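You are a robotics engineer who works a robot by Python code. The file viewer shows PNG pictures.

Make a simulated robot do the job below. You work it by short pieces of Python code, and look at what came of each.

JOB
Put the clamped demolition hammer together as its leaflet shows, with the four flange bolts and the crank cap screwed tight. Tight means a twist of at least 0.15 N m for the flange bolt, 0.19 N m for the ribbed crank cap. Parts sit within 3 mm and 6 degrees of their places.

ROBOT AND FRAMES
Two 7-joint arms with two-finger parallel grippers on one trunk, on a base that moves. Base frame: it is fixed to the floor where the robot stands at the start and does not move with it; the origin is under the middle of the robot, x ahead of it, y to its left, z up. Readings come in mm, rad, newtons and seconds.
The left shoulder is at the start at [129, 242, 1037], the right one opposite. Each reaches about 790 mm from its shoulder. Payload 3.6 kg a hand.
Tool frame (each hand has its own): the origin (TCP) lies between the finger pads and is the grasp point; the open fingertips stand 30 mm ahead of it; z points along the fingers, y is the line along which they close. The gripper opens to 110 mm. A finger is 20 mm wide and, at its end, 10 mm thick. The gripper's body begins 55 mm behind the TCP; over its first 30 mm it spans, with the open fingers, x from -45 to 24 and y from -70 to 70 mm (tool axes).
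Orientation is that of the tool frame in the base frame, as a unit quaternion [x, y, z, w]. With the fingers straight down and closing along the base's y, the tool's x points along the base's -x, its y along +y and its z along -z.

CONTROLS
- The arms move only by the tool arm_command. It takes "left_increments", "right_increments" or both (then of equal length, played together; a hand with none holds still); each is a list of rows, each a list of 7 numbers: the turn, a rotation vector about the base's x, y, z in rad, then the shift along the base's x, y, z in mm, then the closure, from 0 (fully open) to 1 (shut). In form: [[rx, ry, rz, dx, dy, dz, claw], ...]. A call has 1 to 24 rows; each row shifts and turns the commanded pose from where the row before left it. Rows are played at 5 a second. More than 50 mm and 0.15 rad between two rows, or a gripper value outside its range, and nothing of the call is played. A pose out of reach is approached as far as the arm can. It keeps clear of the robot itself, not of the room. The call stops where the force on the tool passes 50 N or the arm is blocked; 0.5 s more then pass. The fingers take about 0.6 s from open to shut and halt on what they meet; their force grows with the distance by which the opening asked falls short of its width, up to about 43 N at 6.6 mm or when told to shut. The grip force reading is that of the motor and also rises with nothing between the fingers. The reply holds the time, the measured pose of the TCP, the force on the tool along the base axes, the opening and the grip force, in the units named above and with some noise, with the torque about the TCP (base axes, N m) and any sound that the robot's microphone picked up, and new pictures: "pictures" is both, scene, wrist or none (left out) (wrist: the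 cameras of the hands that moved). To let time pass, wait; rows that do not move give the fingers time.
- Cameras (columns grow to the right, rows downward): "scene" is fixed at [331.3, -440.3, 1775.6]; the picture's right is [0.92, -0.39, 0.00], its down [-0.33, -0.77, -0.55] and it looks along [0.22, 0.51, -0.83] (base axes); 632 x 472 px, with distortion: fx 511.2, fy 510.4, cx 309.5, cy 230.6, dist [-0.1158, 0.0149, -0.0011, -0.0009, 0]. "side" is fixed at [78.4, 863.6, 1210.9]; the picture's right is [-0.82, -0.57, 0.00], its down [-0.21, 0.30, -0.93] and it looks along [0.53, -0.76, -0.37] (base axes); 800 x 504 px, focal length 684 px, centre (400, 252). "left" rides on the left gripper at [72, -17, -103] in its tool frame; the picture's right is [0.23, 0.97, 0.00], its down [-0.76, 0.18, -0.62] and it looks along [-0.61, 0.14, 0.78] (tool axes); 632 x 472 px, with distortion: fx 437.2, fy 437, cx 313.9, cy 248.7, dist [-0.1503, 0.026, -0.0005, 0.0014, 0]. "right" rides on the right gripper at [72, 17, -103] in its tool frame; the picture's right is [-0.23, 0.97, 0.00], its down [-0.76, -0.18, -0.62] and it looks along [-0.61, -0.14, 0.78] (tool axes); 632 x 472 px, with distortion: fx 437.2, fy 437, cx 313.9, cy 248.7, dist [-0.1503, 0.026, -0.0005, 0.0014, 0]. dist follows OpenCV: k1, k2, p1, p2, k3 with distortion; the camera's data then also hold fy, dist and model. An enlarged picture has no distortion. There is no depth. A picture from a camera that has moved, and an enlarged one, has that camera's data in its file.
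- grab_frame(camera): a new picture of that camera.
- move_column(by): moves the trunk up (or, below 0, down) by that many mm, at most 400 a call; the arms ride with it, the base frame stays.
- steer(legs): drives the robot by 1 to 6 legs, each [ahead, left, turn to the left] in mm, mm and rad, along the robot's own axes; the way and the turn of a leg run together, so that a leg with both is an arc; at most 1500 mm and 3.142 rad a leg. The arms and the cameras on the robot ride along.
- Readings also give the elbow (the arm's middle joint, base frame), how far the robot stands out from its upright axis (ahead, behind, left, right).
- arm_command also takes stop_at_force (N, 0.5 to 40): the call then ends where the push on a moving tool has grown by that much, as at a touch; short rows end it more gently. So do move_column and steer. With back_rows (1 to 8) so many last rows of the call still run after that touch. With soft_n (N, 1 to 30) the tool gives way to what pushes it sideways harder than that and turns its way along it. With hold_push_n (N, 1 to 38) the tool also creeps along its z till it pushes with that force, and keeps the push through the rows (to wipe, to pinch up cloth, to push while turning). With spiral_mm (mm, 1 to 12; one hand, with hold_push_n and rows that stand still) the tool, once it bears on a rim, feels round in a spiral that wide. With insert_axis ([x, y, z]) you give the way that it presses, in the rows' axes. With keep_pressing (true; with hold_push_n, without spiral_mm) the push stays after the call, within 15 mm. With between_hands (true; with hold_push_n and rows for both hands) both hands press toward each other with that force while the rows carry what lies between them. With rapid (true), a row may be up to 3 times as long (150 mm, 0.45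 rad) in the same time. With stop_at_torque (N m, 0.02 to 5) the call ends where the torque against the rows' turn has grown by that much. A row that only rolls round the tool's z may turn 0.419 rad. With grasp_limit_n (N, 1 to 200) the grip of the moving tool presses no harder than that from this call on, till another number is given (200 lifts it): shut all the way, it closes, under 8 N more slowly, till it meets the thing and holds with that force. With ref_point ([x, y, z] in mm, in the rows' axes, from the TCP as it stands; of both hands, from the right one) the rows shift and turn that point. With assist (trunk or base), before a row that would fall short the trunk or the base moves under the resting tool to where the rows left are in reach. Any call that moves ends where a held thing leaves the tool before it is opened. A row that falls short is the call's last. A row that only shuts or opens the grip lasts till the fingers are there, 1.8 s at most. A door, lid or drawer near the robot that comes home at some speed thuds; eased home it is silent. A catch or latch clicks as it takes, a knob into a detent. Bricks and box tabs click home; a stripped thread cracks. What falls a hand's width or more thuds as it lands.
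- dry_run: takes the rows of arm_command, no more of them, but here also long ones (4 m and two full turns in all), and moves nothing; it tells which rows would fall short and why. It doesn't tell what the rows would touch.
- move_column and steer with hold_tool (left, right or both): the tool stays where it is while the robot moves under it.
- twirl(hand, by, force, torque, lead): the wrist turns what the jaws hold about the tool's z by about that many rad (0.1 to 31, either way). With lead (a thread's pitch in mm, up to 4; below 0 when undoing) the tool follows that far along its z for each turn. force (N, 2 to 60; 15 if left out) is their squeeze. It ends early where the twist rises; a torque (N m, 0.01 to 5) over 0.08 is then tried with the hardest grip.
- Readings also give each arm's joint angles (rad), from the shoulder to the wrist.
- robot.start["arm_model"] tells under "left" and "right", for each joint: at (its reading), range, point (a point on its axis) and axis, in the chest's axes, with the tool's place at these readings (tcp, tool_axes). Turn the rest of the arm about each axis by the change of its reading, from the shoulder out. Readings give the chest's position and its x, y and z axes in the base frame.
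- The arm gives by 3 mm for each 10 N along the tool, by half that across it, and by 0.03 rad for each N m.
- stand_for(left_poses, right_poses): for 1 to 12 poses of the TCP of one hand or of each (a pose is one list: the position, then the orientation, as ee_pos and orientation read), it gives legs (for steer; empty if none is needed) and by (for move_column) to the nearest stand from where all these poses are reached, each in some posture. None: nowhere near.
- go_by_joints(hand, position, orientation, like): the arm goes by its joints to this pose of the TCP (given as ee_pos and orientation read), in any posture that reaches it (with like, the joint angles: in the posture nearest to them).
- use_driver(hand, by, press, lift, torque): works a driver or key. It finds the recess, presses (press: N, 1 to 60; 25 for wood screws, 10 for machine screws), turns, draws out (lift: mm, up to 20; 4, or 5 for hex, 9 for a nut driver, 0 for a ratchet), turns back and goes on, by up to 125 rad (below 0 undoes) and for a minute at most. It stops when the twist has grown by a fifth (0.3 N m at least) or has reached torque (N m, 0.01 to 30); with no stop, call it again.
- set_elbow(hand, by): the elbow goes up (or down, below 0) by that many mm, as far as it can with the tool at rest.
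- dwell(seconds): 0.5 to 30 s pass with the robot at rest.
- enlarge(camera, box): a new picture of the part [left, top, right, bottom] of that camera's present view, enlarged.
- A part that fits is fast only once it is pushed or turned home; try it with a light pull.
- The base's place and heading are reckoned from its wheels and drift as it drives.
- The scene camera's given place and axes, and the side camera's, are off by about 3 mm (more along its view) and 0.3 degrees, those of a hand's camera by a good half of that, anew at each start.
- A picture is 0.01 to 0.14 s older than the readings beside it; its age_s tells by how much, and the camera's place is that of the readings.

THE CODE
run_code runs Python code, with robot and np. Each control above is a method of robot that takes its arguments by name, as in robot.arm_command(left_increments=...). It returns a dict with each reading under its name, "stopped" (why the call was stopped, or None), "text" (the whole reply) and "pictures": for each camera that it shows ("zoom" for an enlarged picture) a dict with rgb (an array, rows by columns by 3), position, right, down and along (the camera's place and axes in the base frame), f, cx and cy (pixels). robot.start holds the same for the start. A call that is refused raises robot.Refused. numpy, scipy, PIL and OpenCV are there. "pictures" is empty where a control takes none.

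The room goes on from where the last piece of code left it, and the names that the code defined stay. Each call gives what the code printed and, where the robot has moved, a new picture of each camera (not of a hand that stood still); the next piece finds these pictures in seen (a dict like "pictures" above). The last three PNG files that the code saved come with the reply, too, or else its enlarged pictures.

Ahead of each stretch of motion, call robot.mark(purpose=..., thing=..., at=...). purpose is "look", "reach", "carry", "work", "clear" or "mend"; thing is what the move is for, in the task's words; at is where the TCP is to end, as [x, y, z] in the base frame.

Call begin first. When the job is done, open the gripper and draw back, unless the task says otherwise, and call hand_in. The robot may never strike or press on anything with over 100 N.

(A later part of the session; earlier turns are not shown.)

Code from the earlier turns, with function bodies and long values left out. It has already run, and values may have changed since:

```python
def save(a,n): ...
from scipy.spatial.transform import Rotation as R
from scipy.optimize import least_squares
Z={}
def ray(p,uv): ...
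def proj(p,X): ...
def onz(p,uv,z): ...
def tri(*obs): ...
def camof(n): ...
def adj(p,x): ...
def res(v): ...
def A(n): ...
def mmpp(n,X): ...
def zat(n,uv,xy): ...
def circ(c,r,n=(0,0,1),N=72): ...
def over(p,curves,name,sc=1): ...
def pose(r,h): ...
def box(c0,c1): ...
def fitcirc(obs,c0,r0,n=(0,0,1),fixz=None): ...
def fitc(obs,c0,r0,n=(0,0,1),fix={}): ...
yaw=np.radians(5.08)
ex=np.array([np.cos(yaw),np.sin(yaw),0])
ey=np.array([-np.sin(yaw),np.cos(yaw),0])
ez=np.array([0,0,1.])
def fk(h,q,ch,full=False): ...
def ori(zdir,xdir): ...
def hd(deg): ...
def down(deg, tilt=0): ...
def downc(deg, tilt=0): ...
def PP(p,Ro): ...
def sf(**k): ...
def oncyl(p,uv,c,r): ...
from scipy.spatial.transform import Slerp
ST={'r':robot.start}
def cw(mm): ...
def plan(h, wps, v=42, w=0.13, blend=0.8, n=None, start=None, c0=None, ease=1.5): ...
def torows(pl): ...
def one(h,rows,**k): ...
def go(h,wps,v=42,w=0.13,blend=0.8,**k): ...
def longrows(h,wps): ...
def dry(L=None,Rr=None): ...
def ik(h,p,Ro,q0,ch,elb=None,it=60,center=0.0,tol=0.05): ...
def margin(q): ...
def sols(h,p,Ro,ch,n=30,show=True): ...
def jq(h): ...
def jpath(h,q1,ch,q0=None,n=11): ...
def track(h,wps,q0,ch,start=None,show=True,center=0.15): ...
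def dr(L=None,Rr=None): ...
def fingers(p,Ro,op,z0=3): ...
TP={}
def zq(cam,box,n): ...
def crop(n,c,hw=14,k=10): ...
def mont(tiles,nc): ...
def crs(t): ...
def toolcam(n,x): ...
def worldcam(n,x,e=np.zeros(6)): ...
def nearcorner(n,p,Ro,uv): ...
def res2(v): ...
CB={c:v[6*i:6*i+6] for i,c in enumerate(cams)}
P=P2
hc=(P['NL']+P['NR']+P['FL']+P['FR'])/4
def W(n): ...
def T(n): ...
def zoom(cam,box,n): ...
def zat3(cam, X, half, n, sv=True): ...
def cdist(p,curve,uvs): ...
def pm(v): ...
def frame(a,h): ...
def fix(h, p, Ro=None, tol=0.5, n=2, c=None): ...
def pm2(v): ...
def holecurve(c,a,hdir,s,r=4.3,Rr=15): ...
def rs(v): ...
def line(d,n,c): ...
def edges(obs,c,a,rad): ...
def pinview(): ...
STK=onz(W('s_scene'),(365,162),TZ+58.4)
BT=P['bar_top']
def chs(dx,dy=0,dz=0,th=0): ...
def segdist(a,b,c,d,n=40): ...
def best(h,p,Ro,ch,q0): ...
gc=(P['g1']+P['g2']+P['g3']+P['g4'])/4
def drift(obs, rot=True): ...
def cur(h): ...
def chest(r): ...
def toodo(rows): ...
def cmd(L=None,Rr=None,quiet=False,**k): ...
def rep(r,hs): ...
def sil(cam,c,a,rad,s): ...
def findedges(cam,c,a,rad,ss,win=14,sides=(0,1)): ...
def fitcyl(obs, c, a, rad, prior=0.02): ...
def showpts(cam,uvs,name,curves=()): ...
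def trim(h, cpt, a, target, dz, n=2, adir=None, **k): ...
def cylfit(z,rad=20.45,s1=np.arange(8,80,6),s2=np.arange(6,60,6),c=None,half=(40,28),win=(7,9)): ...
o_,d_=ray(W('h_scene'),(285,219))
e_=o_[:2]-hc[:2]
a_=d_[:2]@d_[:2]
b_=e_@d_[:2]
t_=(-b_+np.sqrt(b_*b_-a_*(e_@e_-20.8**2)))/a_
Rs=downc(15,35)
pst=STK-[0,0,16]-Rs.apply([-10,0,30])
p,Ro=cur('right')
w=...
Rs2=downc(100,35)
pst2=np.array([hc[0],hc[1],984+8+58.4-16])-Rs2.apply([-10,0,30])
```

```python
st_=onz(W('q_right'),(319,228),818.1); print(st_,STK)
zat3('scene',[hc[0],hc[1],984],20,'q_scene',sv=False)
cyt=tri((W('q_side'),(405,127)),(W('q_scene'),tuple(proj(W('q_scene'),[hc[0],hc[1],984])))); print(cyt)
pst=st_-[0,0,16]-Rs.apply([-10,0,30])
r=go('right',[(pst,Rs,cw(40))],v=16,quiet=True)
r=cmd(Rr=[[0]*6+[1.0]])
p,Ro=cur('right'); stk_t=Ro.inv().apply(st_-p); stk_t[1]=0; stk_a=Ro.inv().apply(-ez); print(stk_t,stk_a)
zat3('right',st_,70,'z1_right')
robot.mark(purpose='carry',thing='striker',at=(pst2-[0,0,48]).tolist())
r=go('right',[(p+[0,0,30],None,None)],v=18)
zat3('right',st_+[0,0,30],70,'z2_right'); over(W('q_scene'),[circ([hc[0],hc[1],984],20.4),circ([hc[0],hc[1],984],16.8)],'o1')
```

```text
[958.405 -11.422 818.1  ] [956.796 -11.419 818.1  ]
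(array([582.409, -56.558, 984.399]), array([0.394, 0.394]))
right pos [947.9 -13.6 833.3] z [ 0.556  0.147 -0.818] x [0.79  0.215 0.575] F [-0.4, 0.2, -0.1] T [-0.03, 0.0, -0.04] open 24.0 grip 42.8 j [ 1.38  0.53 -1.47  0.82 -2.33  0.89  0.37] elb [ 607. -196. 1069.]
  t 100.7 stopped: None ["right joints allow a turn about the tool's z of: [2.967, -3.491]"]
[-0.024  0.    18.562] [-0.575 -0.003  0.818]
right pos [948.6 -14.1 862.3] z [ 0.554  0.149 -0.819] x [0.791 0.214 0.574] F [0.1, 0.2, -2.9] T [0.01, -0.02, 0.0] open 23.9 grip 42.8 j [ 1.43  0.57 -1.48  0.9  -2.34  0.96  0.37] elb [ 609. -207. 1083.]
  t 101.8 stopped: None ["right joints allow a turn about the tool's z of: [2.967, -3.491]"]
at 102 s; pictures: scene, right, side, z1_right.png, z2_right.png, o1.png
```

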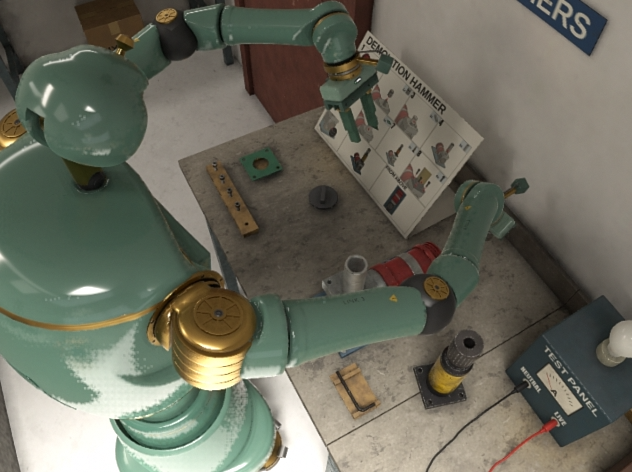

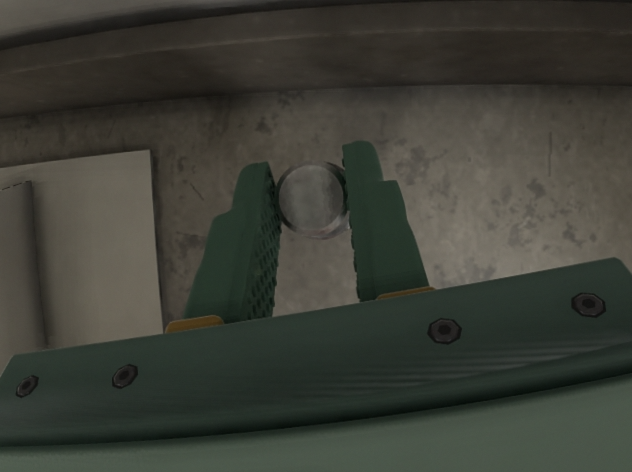

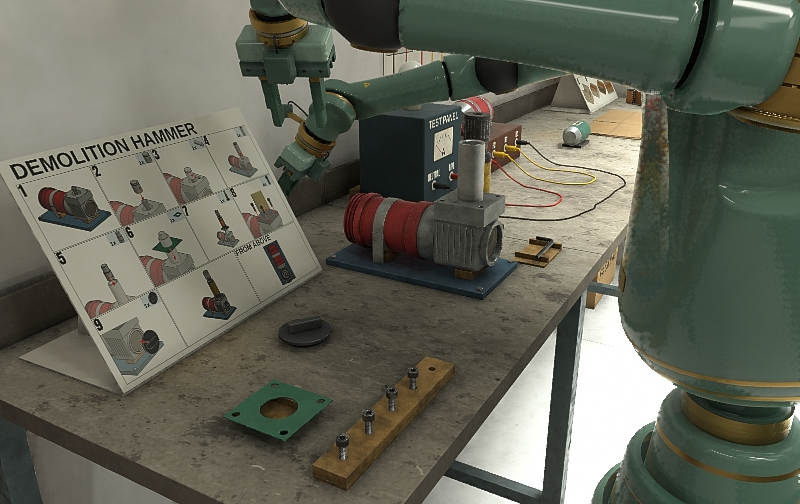

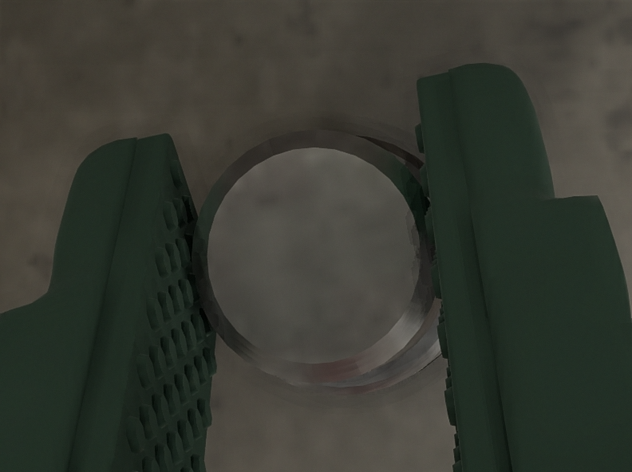

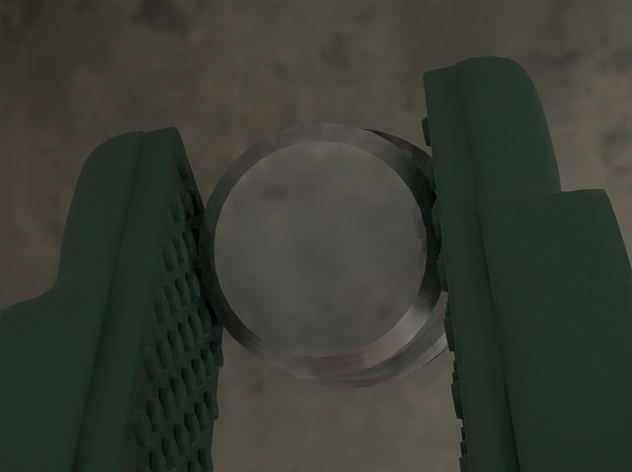

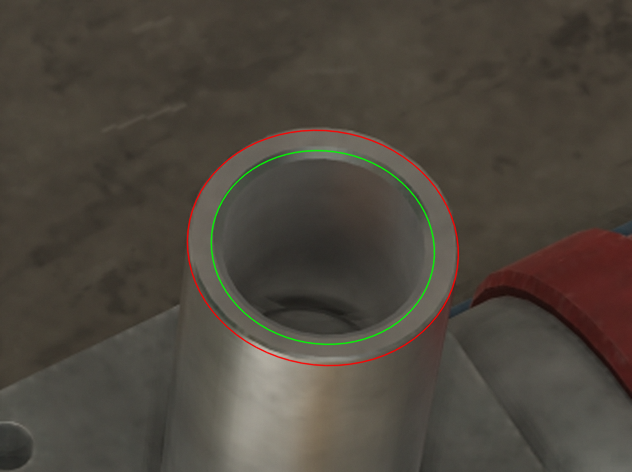

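```python
p,Ro=cur('right')
CT=np.array([582.5,-56.4,984.5])
Rs2=R.from_rotvec([0,0,np.radians(85)])*Ro; a=Rs2.apply(-stk_a); Rs2=R.from_rotvec(np.cross(a,ez))*Rs2
pst2=CT+[0,0,8+58.4]-Rs2.apply(stk_t)
w=[(p+[-25,-5,115],None,None),(pst2+[40,0,25],Rs2,None),(pst2+[0,0,16],None,None,0.6),(pst2,None,None,0.35)]
r=go('right',w); print(pst2)
X=CT+[0,0,15]
zat3('right',X,75,'q_right'); zat3('side',X,32,'q_side'); zat3('scene',X,25,'q_scene')
```

```text
right pos [ 583.9  -67.5 1066.7] z [-0.098  0.567 -0.818] x [-0.143  0.805  0.575] F [-0.7, -0.6, -3.1] T [0.0, 0.02, 0.04] open 23.9 grip 43.1 j [ 1.71  1.47 -1.32  2.32 -1.53  1.42 -0.94] elb [ 480. -436. 1172.]
  t 105.9 stopped: None ["right joints allow a turn about the tool's z of: [3.84, -1.92]"]
[ 584.331  -66.893 1066.102]
at 106 s; pictures: scene, right, side, q_right.png, q_side.png, q_scene.png
```

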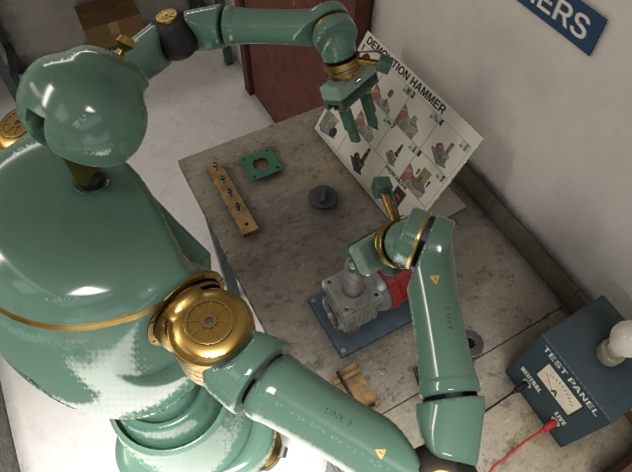

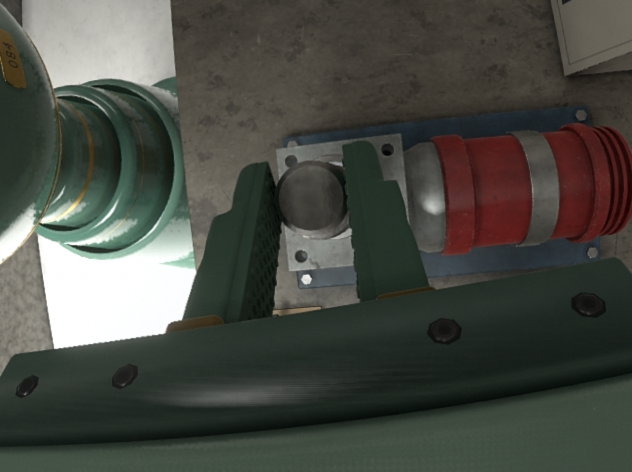

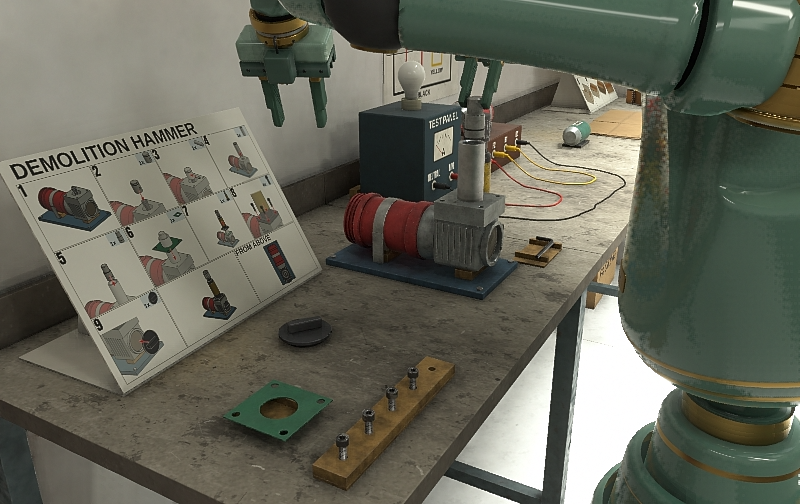

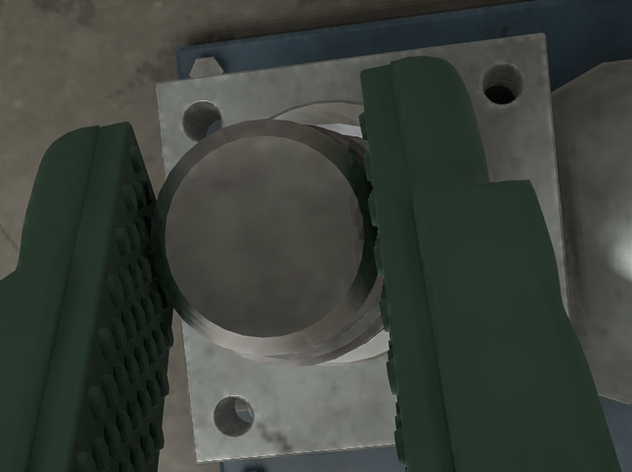

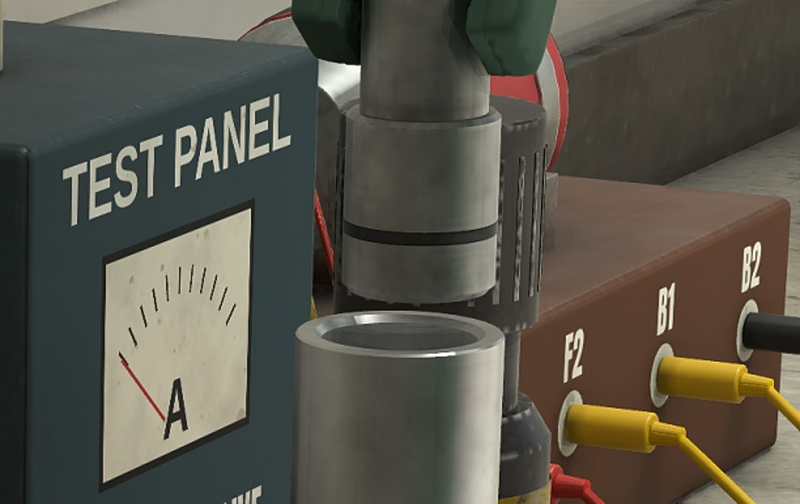

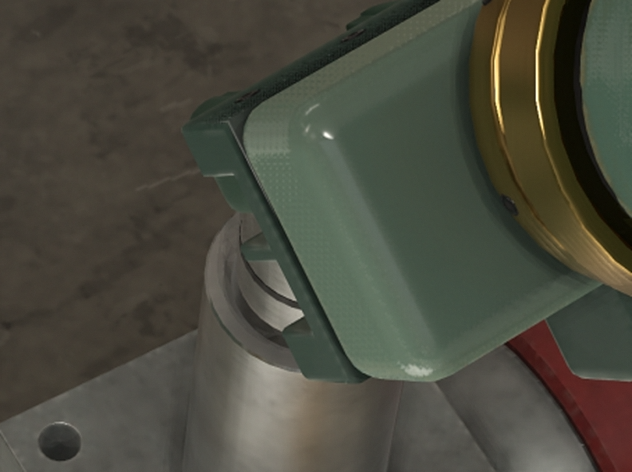

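```python
def truepose(n,obs,extra=None,sp=2.0,sr=0.003):
    h,p,Ro=TP[n]
    def rs(e):
        cam=worldcam(n,CB[h],e); r=[]
        for uv,X in obs: r+=list((proj(cam,X)-uv)/1.0)
        if extra: r+=list(extra(p+e[:3],R.from_rotvec(e[3:])*Ro,cam))
        return np.r_[r,e[:3]/sp,e[3:]/sr]
    s=least_squares(rs,np.zeros(6),x_scale=[1,1,1,.003,.003,.003]); print('pose error',s.x[:3],s.x[3:],'res',s.fun[:-6].round(1))
    return p+s.x[:3],R.from_rotvec(s.x[3:])*Ro,worldcam(n,CB[h],s.x)
pt,Rt,cam=truepose('q_right',[((202,121),P['NL']),((503,84),P['FL']),((234,416),P['NR']),((157,83),P['cNL']),((545,33),P['cFL']),((197,462),P['cNR'])])
top=pt+Rt.apply(stk_t); print('top by grip',top-CT,'by picture',onz(cam,(266,236),top[2])-CT)
bot=top+58.4*Rt.apply(stk_a); print('bottom',bot-CT)
E1=[(344,130),(342.5,200),(341,280),(501,130),(497.5,205),(494.5,280)]
top2=onz(cam,(266,236),top[2])
def rs(v):
    c=np.r_[v[:2],bot[2]]; a=np.array([v[2],v[3],1]); a/=np.linalg.norm(a)
    return np.r_[edges([(W('q_side'),E1)],c,a,15.15),(c+58.4*a-top2)[:2]/0.25,(v[2:4]+Rt.apply(stk_a)[:2])/0.006]
s=least_squares(rs,np.r_[bot[:2],0,0]); print(s.x[:2]-CT[:2],s.x[2:],s.fun.round(1))
print(edges([(W('q_side'),[(296,340),(291,490),(505,345),(499.5,490)])],CT,ez,20.45))
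c1=np.r_[s.x[:2],bot[2]]; a1=np.array([*s.x[2:],1])
```

```text
pose error [-1.035 -1.361 -1.139] [-0.001  0.    -0.001] res [ 0.8 -0.3 -0.4 -0.5 -0.5 -0.4 -0.1  0.7  0.2  0.2 -0.1  0.3]
top by grip [-1.473 -1.931 65.852] by picture [-1.229 -3.091 65.852]
bottom [-1.55  -1.983  7.452]
[-1.46  -3.263] [0.004 0.002] [ 0.1 -0.4 -1.1 -0.1 -0.6 -0.6 -0.1 -0.1  0.4  0.3]
[np.float64(0.2335038406591506), np.float64(0.7042746497748008), np.float64(-0.1559544178320202), np.float64(0.7847392433265146)]
at 106 s; pictures: none, as the robot has not moved
```

```python
r=trim('right',c1,a1,CT,-6)
X=CT+[0,0,10]
zat3('right',CT+[0,0,-15],75,'q_right'); zat3('side',X,28,'q_side')
zb=986
over(W('q_side'),[circ([CT[0],CT[1],zb],15),circ([CT[0],CT[1],zb+31],15.1)],'q_side')
```

```text
right pos [ 584.2  -62.9 1059.2] z [-0.092  0.571 -0.816] x [-0.146  0.803  0.578] F [0.8, -0.1, -2.7] T [-0.01, -0.04, -0.01] open 23.9 grip 43.2 j [ 1.69  1.46 -1.33  2.33 -1.54  1.38 -0.93] elb [ 482. -434. 1167.]
  t 106.8 stopped: None ["right joints allow a turn about the tool's z of: [3.84, -2.094]"]
at 107 s; pictures: scene, right, side, q_right.png, q_side.png
```

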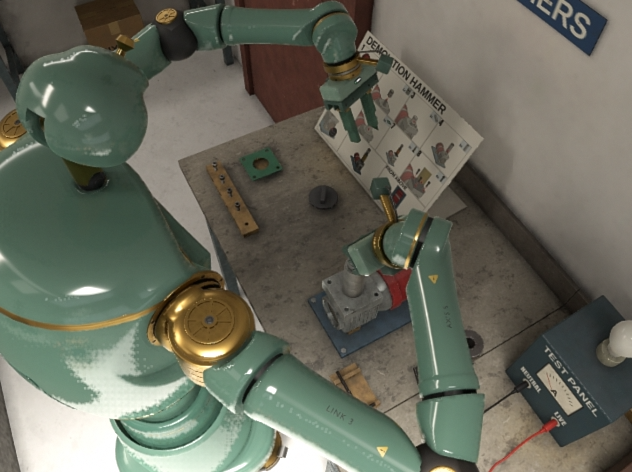

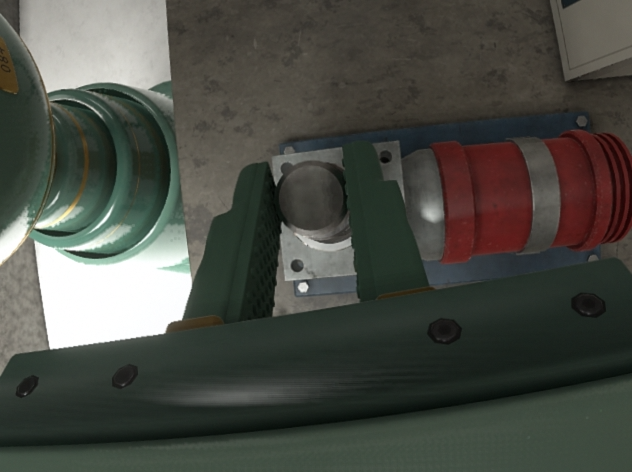

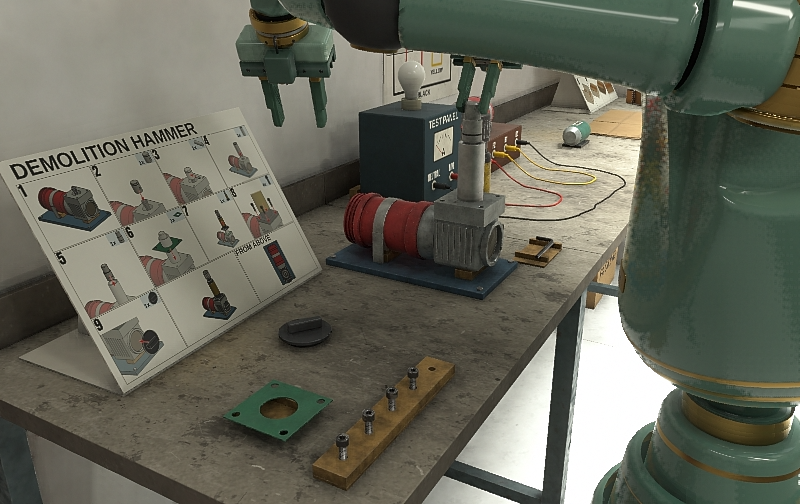

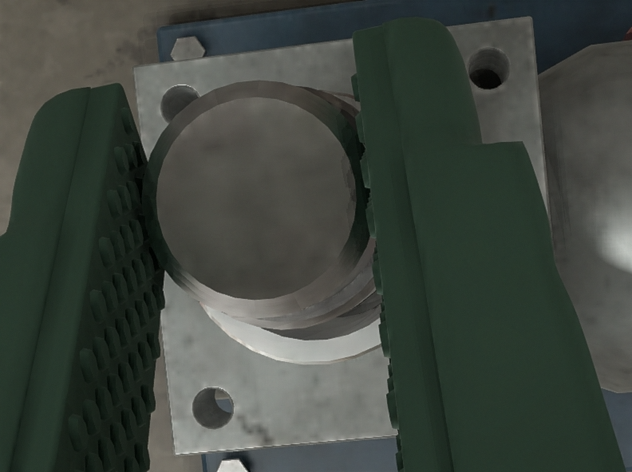

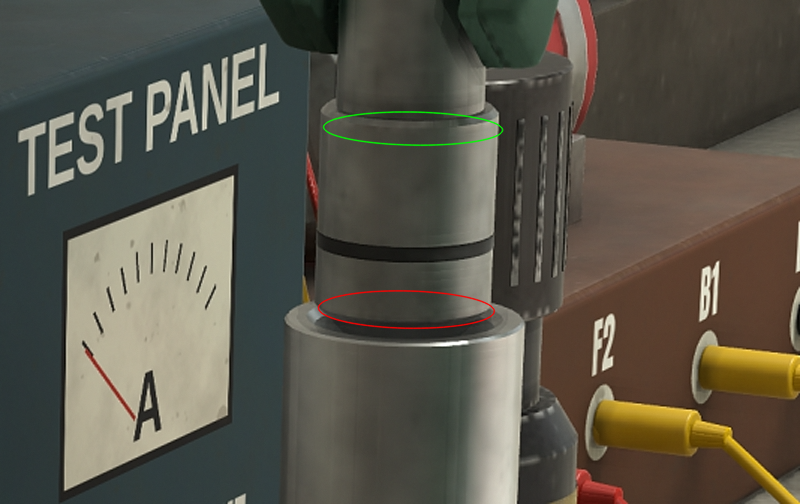

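```python
pt,Rt,cam=truepose('q_right',[((489,68),P['FL']),((213,407),P['NR']),((134,67),P['cNL']),((532,16),P['cFL']),((175,454),P['cNR'])])
top=pt+Rt.apply(stk_t); top2=onz(cam,(258,197),top[2]); bot=top+58.4*Rt.apply(stk_a); print(top2-CT,bot-CT)
E1=[(320.5,125),(318,210),(315.5,295),(498,125),(494.5,210),(491,300)]
s=least_squares(rs,np.r_[bot[:2],0,0]); print(s.x[:2]-CT[:2],s.x[2:],s.fun.round(1))
print(fitc([(cam,[(215,325),(260,355),(310,364),(360,355)]),(W('q_side'),[(285,322),(524,326),(400,344),(330,338),(480,341)])],CT,20.3,fix={2:984.4})[0]-np.r_[CT,0])
```

```text
pose error [-0.774 -1.185 -0.383] [-0.001  0.     0.   ] res [-0.5 -0.4 -0.2 -0.2  0.4 -0.3  0.1  0.3  0.2  0.5]
[-0.508  1.852 59.153] [-0.478  3.187  0.754]
[-0.363  1.921] [-0.002 -0.002] [-0.8 -1.2 -1.6 -1.6 -1.3 -0.8  0.2 -0.1  0.6  0.5]
[-0.2    0.512 -0.1   20.765]
at 107 s; pictures: none, as the robot has not moved
```

```python
r=cmd(Rr=line([0.2,-1.1,-1],1,1.0)+line([0,0,-6],3,1.0)+line([0,0,-33],8,1.0),stop_at_force=7)
zat3('side',CT+[0,0,5],28,'q_side')
```

```text
right pos [ 585.8  -65.7 1021.4] z [-0.095  0.573 -0.814] x [-0.144  0.801  0.581] F [-0.4, 0.4, -2.6] T [-0.05, 0.06, 0.02] open 23.9 grip 42.8 j [ 1.6   1.48 -1.38  2.34 -1.58  1.27 -0.94] elb [ 478. -438. 1163.]
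  t 109.5 stopped: None ["right joints allow a turn about the tool's z of: [3.84, -1.92]"]
at 110 s; pictures: scene, right, side, q_side.png
```

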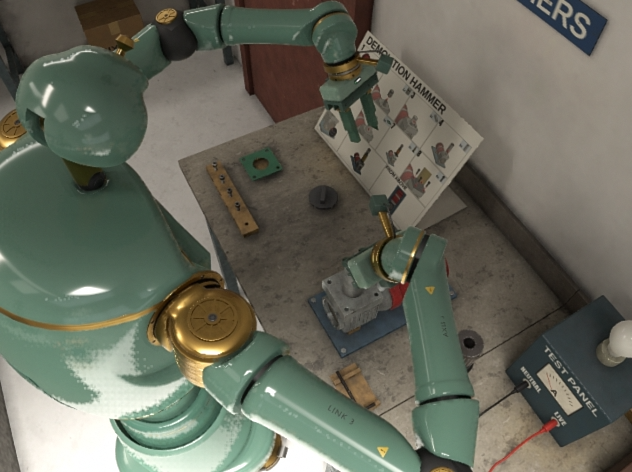

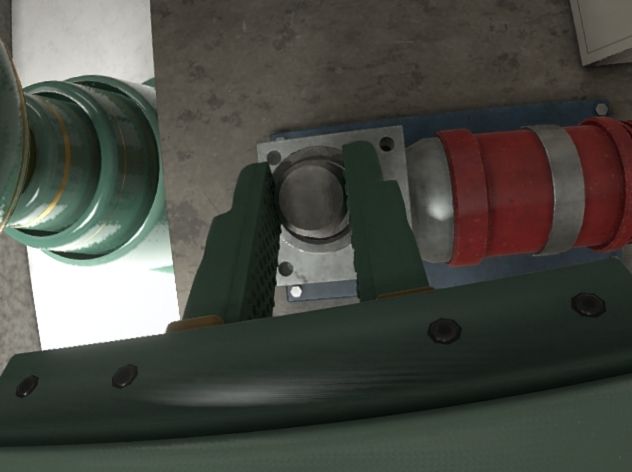

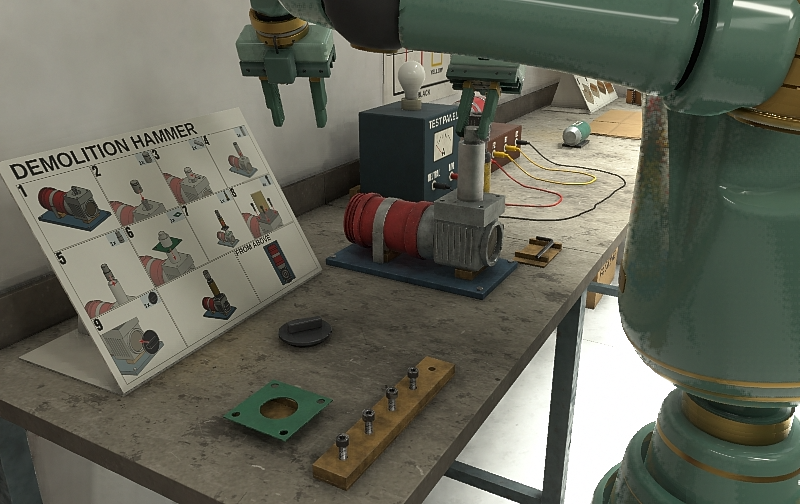

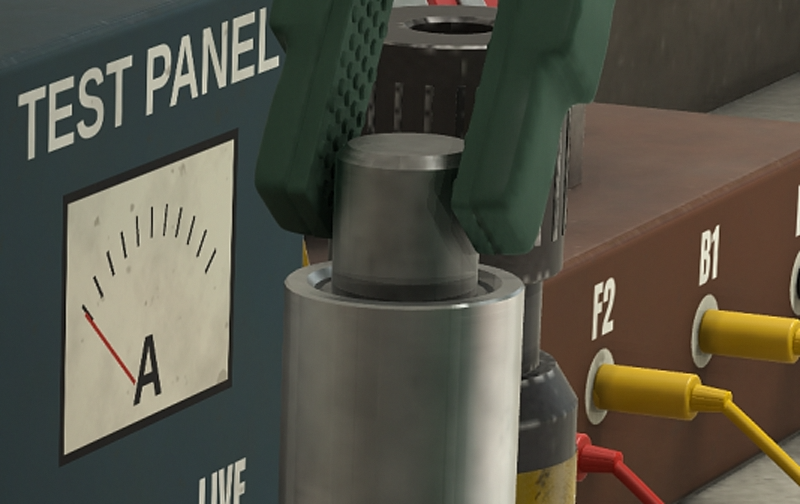

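```python
r=cmd(Rr=line([0,0,-4.5],2,1.0),stop_at_force=5,quiet=True)
p,Ro=cur('right')
Rb=down(-167); pb_pre=np.array([BT[0],BT[1],1042])
robot.mark(purpose='clear',thing='striker',at=pb_pre.tolist())
r=cmd(Rr=[[0]*6+[cw(46)]],quiet=True)
w=[(p+[3,-15,45],None,None),(pb_pre+[-10,25,35],Rb,cw(74)),(pb_pre,None,None,0.6)]
print(dr(Rr=w))
r=go('right',w)
zat3('side',CT+[0,0,5],28,'q_side'); zat3('right',BT-[0,0,60],130,'q_right')
gcs=[onz(W('g_left'),uv,774.6) for uv in[(364,289),(530,310),(512,454),(361,436)]]; print(gcs,[np.linalg.norm(gcs[i]-gcs[i-1]) for i in range(4)])
print(fitc([(W('g_side'),[(153,212),(271,203),(215,174),(208,242),(175,183),(250,230)])],gc,21,fix={2:774.6}))
```

```text
every row is in reach
right pos [ 686.9 -265.5 1040.1] z [-0.007  0.005 -1.   ] x [ 0.975  0.224 -0.005] F [0.1, 0.0, 0.3] T [-0.02, 0.0, -0.04] open 73.9 grip 0.0 j [ 1.66  1.53 -1.29  1.92 -2.28  2.21 -0.22] elb [ 464. -446. 1171.]
  t 114.7 stopped: None ["right joints allow a turn about the tool's z of: [3.142, -2.793]"]
[array([517.809, 366.868, 774.6  ]), array([509.236, 451.752, 774.6  ]), array([594.5  , 459.576, 774.6  ]), array([602.651, 374.129, 774.6  ])] [np.float64(85.15231709296775), np.float64(85.31622392952607), np.float64(85.6221297669168), np.float64(85.83479499822536)]
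(array([556.448, 412.323, 774.6  ,  21.24 ]), np.float64(0.7775286522012953))
at 115 s; pictures: scene, right, side, q_side.png, q_right.png
```

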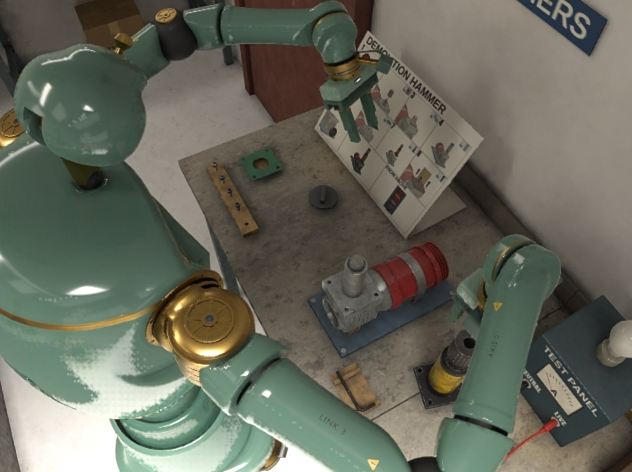

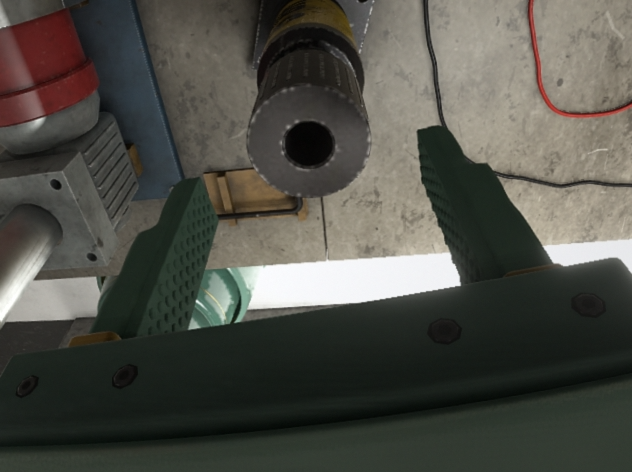

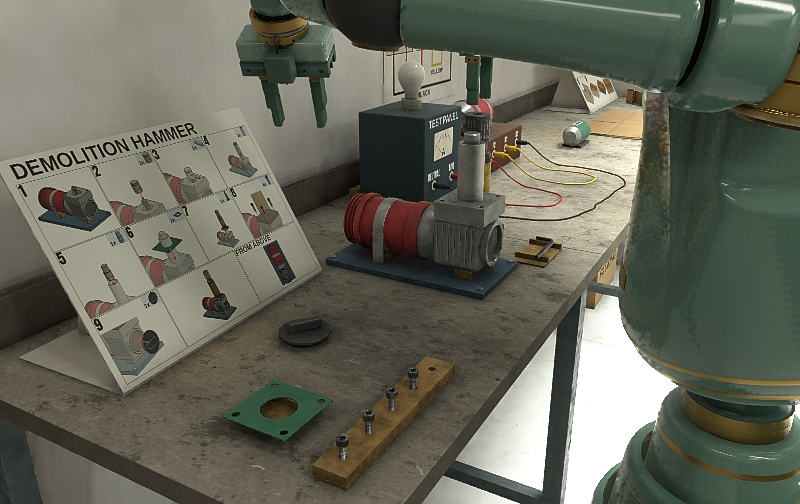

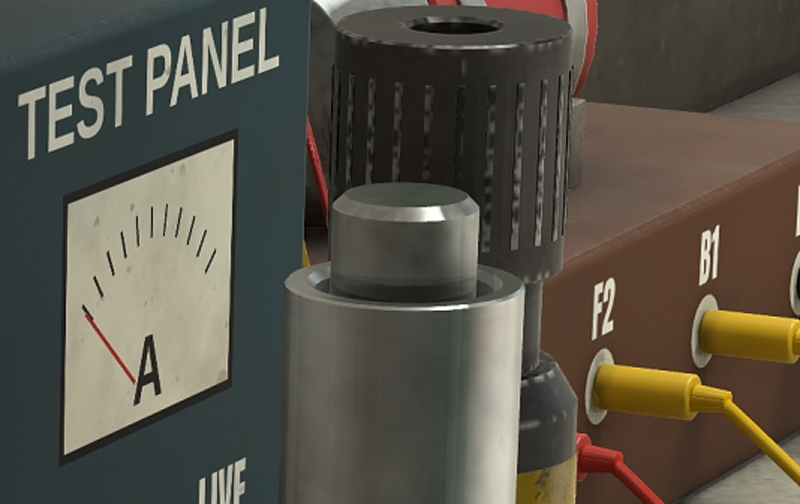

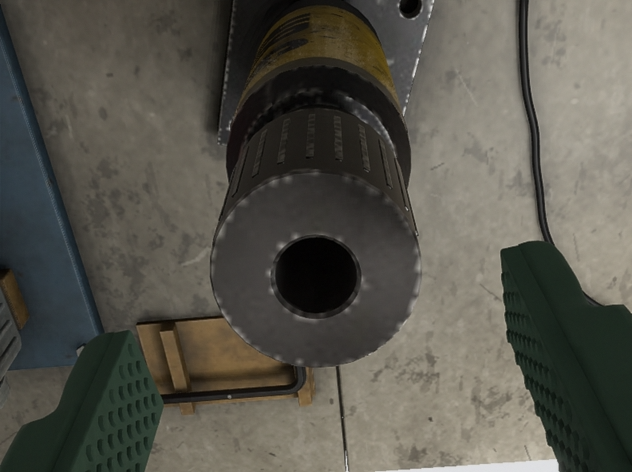

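```python
print(zat('q_side',(406,196),CT))
Rg=downc(-84.9,50); gc=np.array([556.0,412.7,774.0])
pg=gc+8*ey-[0,0,9]-Rg.apply([-10,0,30])
pg2=pg-gc+hc+[0,0,1]
w=[(pg+[25,-30,120],Rg,cw(104)),(pg+[0,0,35],None,None,0.7)]
print(dr(L=w+[(pg,None),(pg+[0,-20,100],None),(pg2+[0,40,130],None),(pg2+[0,0,112],None),(pg2,None)]))
o=track('left',w+[(pg,None,None)],jq('left'),chest(ST['r']))
robot.mark(purpose='reach',thing='gasket',at=pg.tolist())
r=go('left',w); print(pg+[0,0,35])
zat3('left',gc,150,'q_left')
```

```text
(array([582.898, -56.182, 999.201]), np.float64(0.4536833900350006))
every row is in reach
n 14 err 0.0 margin 0.52 maxstep 0.21 end [ 1.193  0.64  -1.412  0.862 -1.378  1.619 -2.408] elb [ 286.  516. 1034.]
left pos [554.5 438.2 826.5] z [ 0.068 -0.764 -0.641] x [ 0.064 -0.638  0.767] F [0.2, 0.3, -0.4] T [0.05, 0.01, -0.01] open 103.8 grip 0.1 j [ 1.26  0.72 -1.46  1.   -1.34  1.6  -2.31] elb [ 266.  535. 1058.]
  t 117.7 stopped: None ["left joints allow a turn about the tool's z of: [0.698, -5.411]"]
[553.82  437.156 826.944]
at 118 s; pictures: scene, left, side, q_left.png
```

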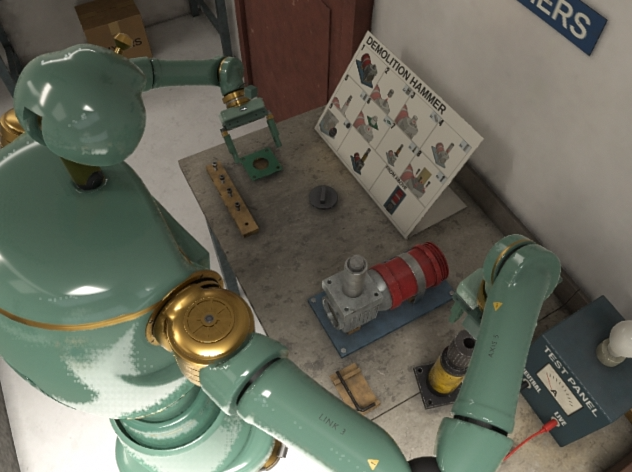

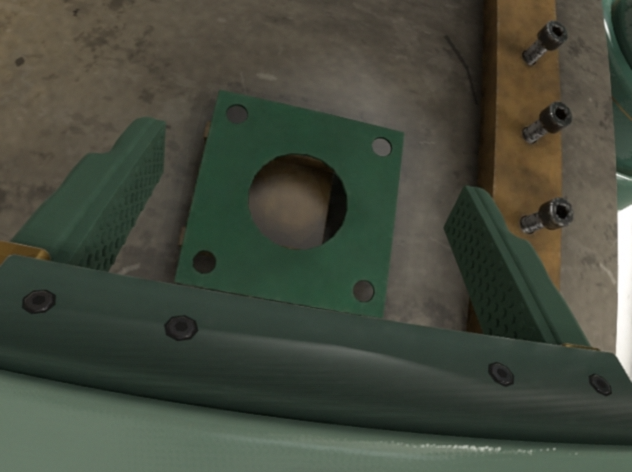

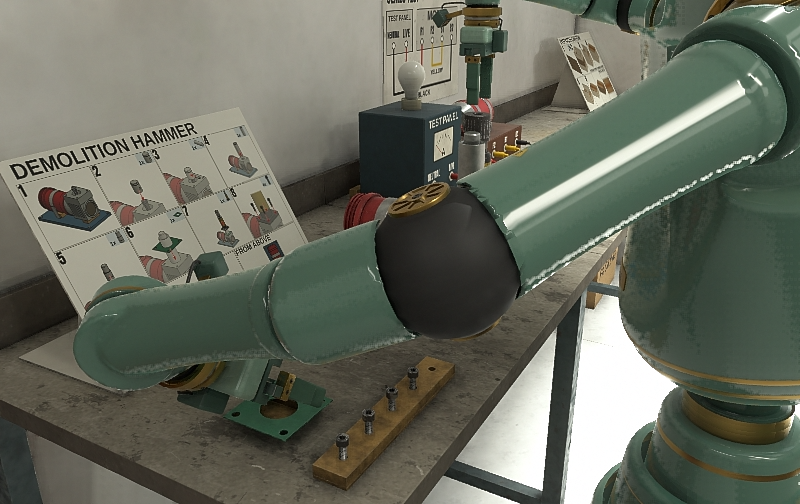

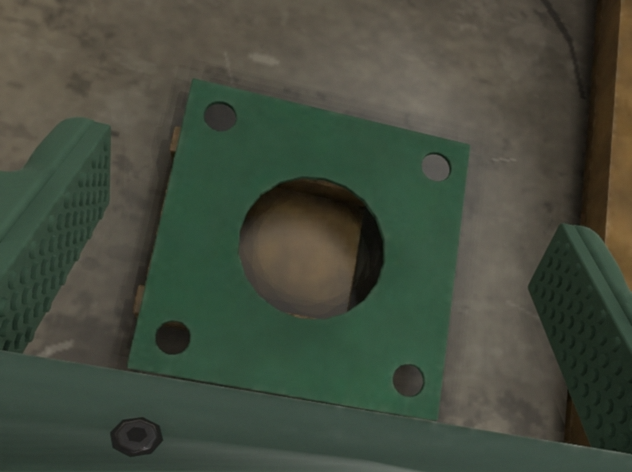

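```python
def bright(n,g=0.6):
    im=Z[n]['rgb']; save(np.clip(255*(im/255.)**g,0,255).astype(np.uint8),n+'.png')
zat3('left',gc+30*ex,80,'z_left'); bright('z_left'); zat3('scene',gc,24,'z_scene'); bright('z_scene'); zat3('side',gc,45,'z_side'); bright('z_side')
hs=[onz(W('q_left'),uv,774.6) for uv in[(220,116),(436,167),(408,380),(172,337)]]; g2=np.mean(hs,0); v=hs[0]-hs[1]+hs[3]-hs[2]; print(g2,np.degrees(np.arctan2(v[1],v[0])),[np.linalg.norm(hs[i]-hs[i-1]) for i in range(4)])
for uv in[(174,127),(171,150),(137,285),(134,311),(360,222),(350,305)]:
    for z in(773,763): X=onz(W('q_left'),uv,z)-g2; print(uv,z,round(X@ex,1),round(X@ey,1),end=' | ')
    print()
```

```text
[557.913 414.01  774.6  ] 4.9658083443591465 [np.float64(66.11921176899449), np.float64(66.14212835990682), np.float64(66.02315760056705), np.float64(66.28704290073472)]
(174, 127) 773 45.2 -27.3 | (174, 127) 763 46.8 -32.2 | 
(171, 150) 773 44.5 -20.2 | (171, 150) 763 46.1 -24.6 | 
(137, 285) 773 45.3 20.4 | (137, 285) 763 46.9 18.3 | 
(134, 311) 773 44.6 27.6 | (134, 311) 763 46.1 25.9 | 
(360, 222) 773 -12.8 -10.9 | (360, 222) 763 -14.4 -14.9 | 
(350, 305) 773 -13.6 14.5 | (350, 305) 763 -15.3 12.0 |
at 118 s; pictures: z_left.png, z_scene.png, z_side.png
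```

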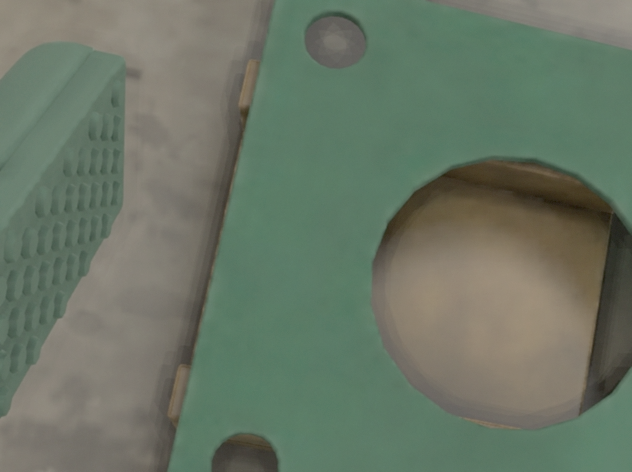

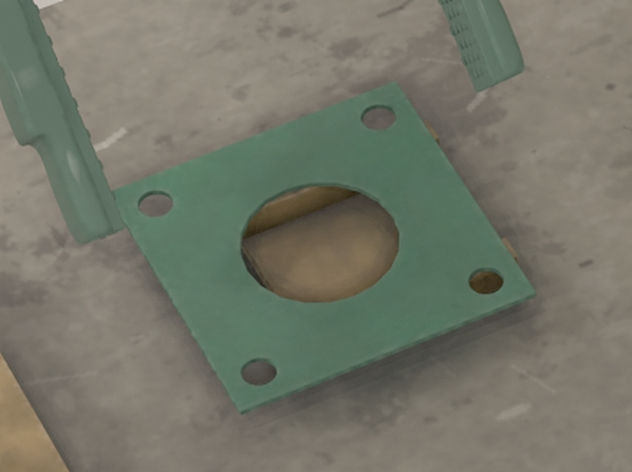

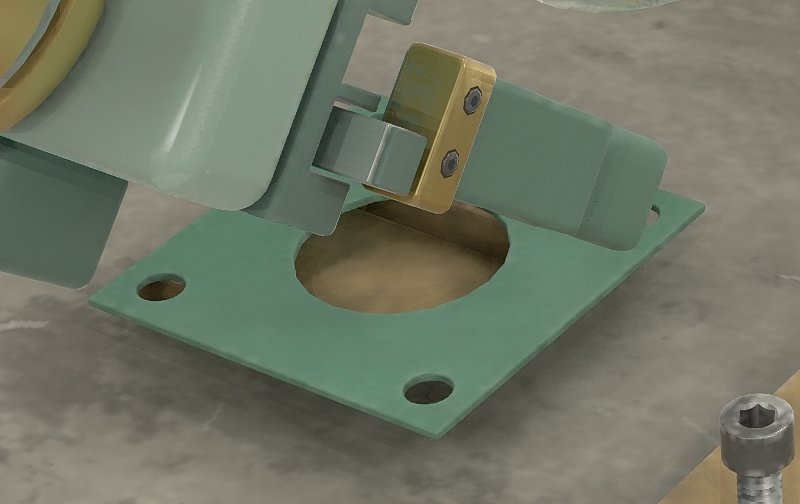

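```python
g2[2]=774.0
pg=g2+2*ey-[0,0,7.5]-Rg.apply([-10,0,30])
r=go('left',[(pg,Rg,cw(98))],v=14)
r=cmd(L=[[0]*6+[1.0]],grasp_limit_n=18)
robot.mark(purpose='carry',thing='gasket',at=(pg-g2+hc+[0,0,9]).tolist())
p,Ro=cur('left'); g_grip=(p,Ro)
r=go('left',[(p+[0,0,25],None,None)],v=14)
zq('left',[120,20,520,320],'z_left'); save(Z['z_left']['rgb'],'z_left.png'); zat3('side',gc+[0,0,25],55,'z_side')
```

```text
left pos [555.3 431.9 793.3] z [ 0.067 -0.765 -0.641] x [ 0.051 -0.639  0.768] F [0.5, 0.4, 0.7] T [0.04, 0.0, -0.02] open 98.7 grip 0.1 j [ 1.21  0.65 -1.46  0.9  -1.33  1.58 -2.39] elb [ 279.  517. 1039.]
  t 119.1 stopped: None ["left joints allow a turn about the tool's z of: [0.524, -5.585]"]
left pos [555.1 432.2 793.5] z [ 0.065 -0.763 -0.643] x [ 0.054 -0.641  0.766] F [0.7, 0.4, 2.0] T [-0.01, -0.01, -0.01] open 84.8 grip 16.1 j [ 1.21  0.65 -1.46  0.89 -1.33  1.58 -2.39] elb [ 279.  517. 1039.]
  t 120.6 stopped: None ["left joints allow a turn about the tool's z of: [0.524, -5.585]"]
left pos [556.2 431.4 816.3] z [ 0.068 -0.764 -0.642] x [ 0.057 -0.639  0.767] F [-0.2, 0.4, -0.5] T [-0.02, -0.01, 0.02] open 84.8 grip 16.3 j [ 1.24  0.69 -1.45  0.98 -1.34  1.58 -2.33] elb [ 275.  525. 1049.]
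  t 121.6 stopped: None ["left joints allow a turn about the tool's z of: [0.698, -5.411]"]
at 122 s; pictures: scene, left, side, z_left.png, z_side.png
```

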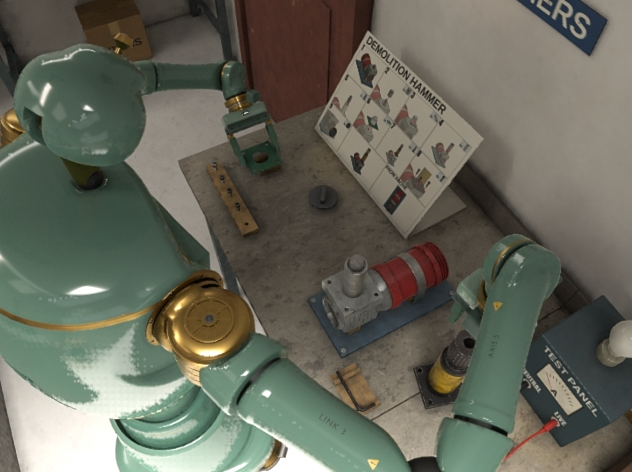

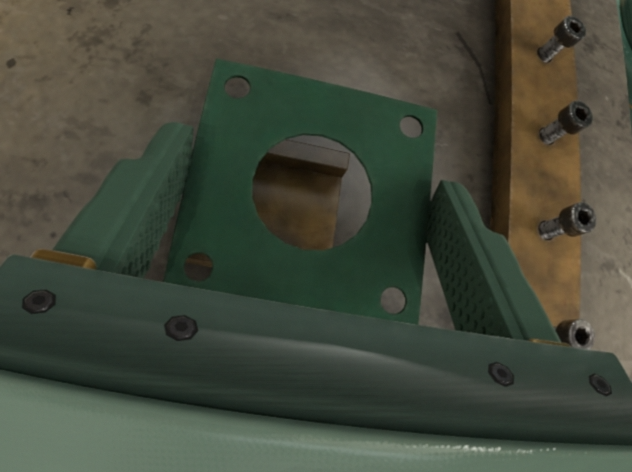

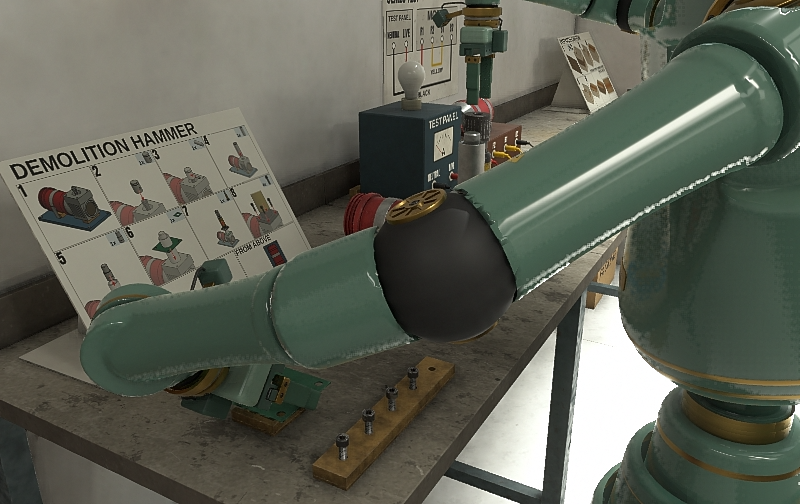

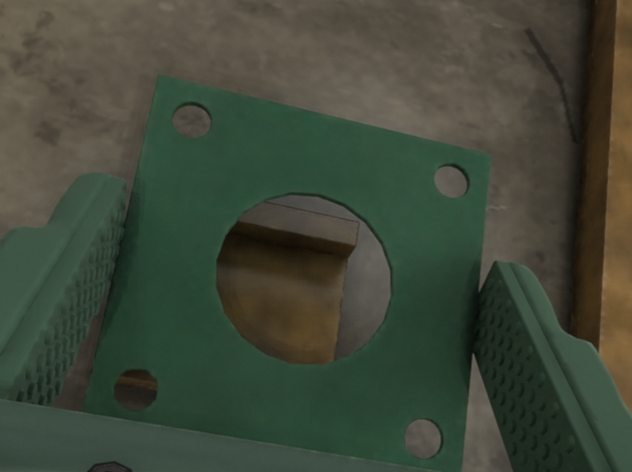

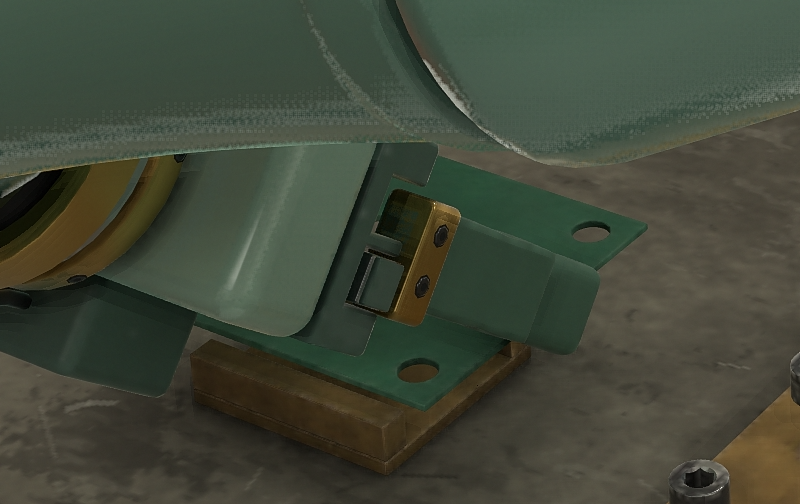

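```python
HP=np.array([[33.05,-33.05,0],[-33.05,-33.05,0],[-33.05,33.05,0],[33.05,33.05,0]])  # FR, NR, NL, FL
Rh=R.from_rotvec([0,0,yaw])
def platefit(obs,c0,R0,prior=0.05):
    def rs(v):
        Rr=R.from_rotvec(v[3:])*R0
        return np.r_[np.concatenate([proj(cam,v[:3]+Rr.apply(X))-uv for cam,X,uv in obs]),v[3:]/prior]
    s=least_squares(rs,np.r_[c0,0,0,0],x_scale=[1,1,1,.01,.01,.01]); print('res',s.fun[:-3].round(1),'turn',np.degrees(s.x[3:]).round(2))
    return s.x[:3],R.from_rotvec(s.x[3:])*R0
p,Ro=g_grip
gt,gR=platefit([(T('z_left'),X,uv) for X,uv in zip(HP,[(192,120),(451,180),(423,438),(135.5,389)])],Ro.inv().apply(g2+[0,0,.6]-p),Ro.inv()*Rh); print(gt,Ro.inv().apply(g2+[0,0,.6]-p))
Rg2=Rh*gR.inv(); pg2=np.array([CT[0],CT[1],1007])-Rg2.apply(gt)
p,Ro=cur('left')
w=[(p+[5,-50,90],None,None),(pg2+[0,70,18],Rg2,None),(pg2+[0,0,14],None,None,0.8),(pg2,None,None,0.35)]
r=go('left',w); print(pg2)
zq('left',[120,20,520,320],'z_left'); save(Z['z_left']['rgb'],'z_left.png'); zat3('side',CT+[0,0,10],45,'z_side'); zat3('scene',CT+[0,0,10],36,'z_scene')
```

```text
res [-0.4  0.   0.3  0.2 -0.  -0.1  0.1 -0.1] turn [-0.18  0.15  0.01]
[-2.899 -0.037 25.907] [-2.668 -1.309 26.214]
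left pos [ 580.7  -38.8 1027.7] z [ 0.069 -0.76  -0.646] x [ 0.047 -0.645  0.763] F [0.6, -0.1, 0.4] T [0.0, 0.02, -0.01] open 84.8 grip 16.0 j [ 1.58 -0.02 -1.46  1.57 -1.7   1.   -0.67] elb [ 428.  357. 1121.]
  t 125.2 stopped: None ["left joints allow a turn about the tool's z of: [2.269, -4.189]"]
[ 580.865  -38.551 1025.929]
at 125 s; pictures: scene, left, side, z_left.png, z_side.png, z_scene.png
```

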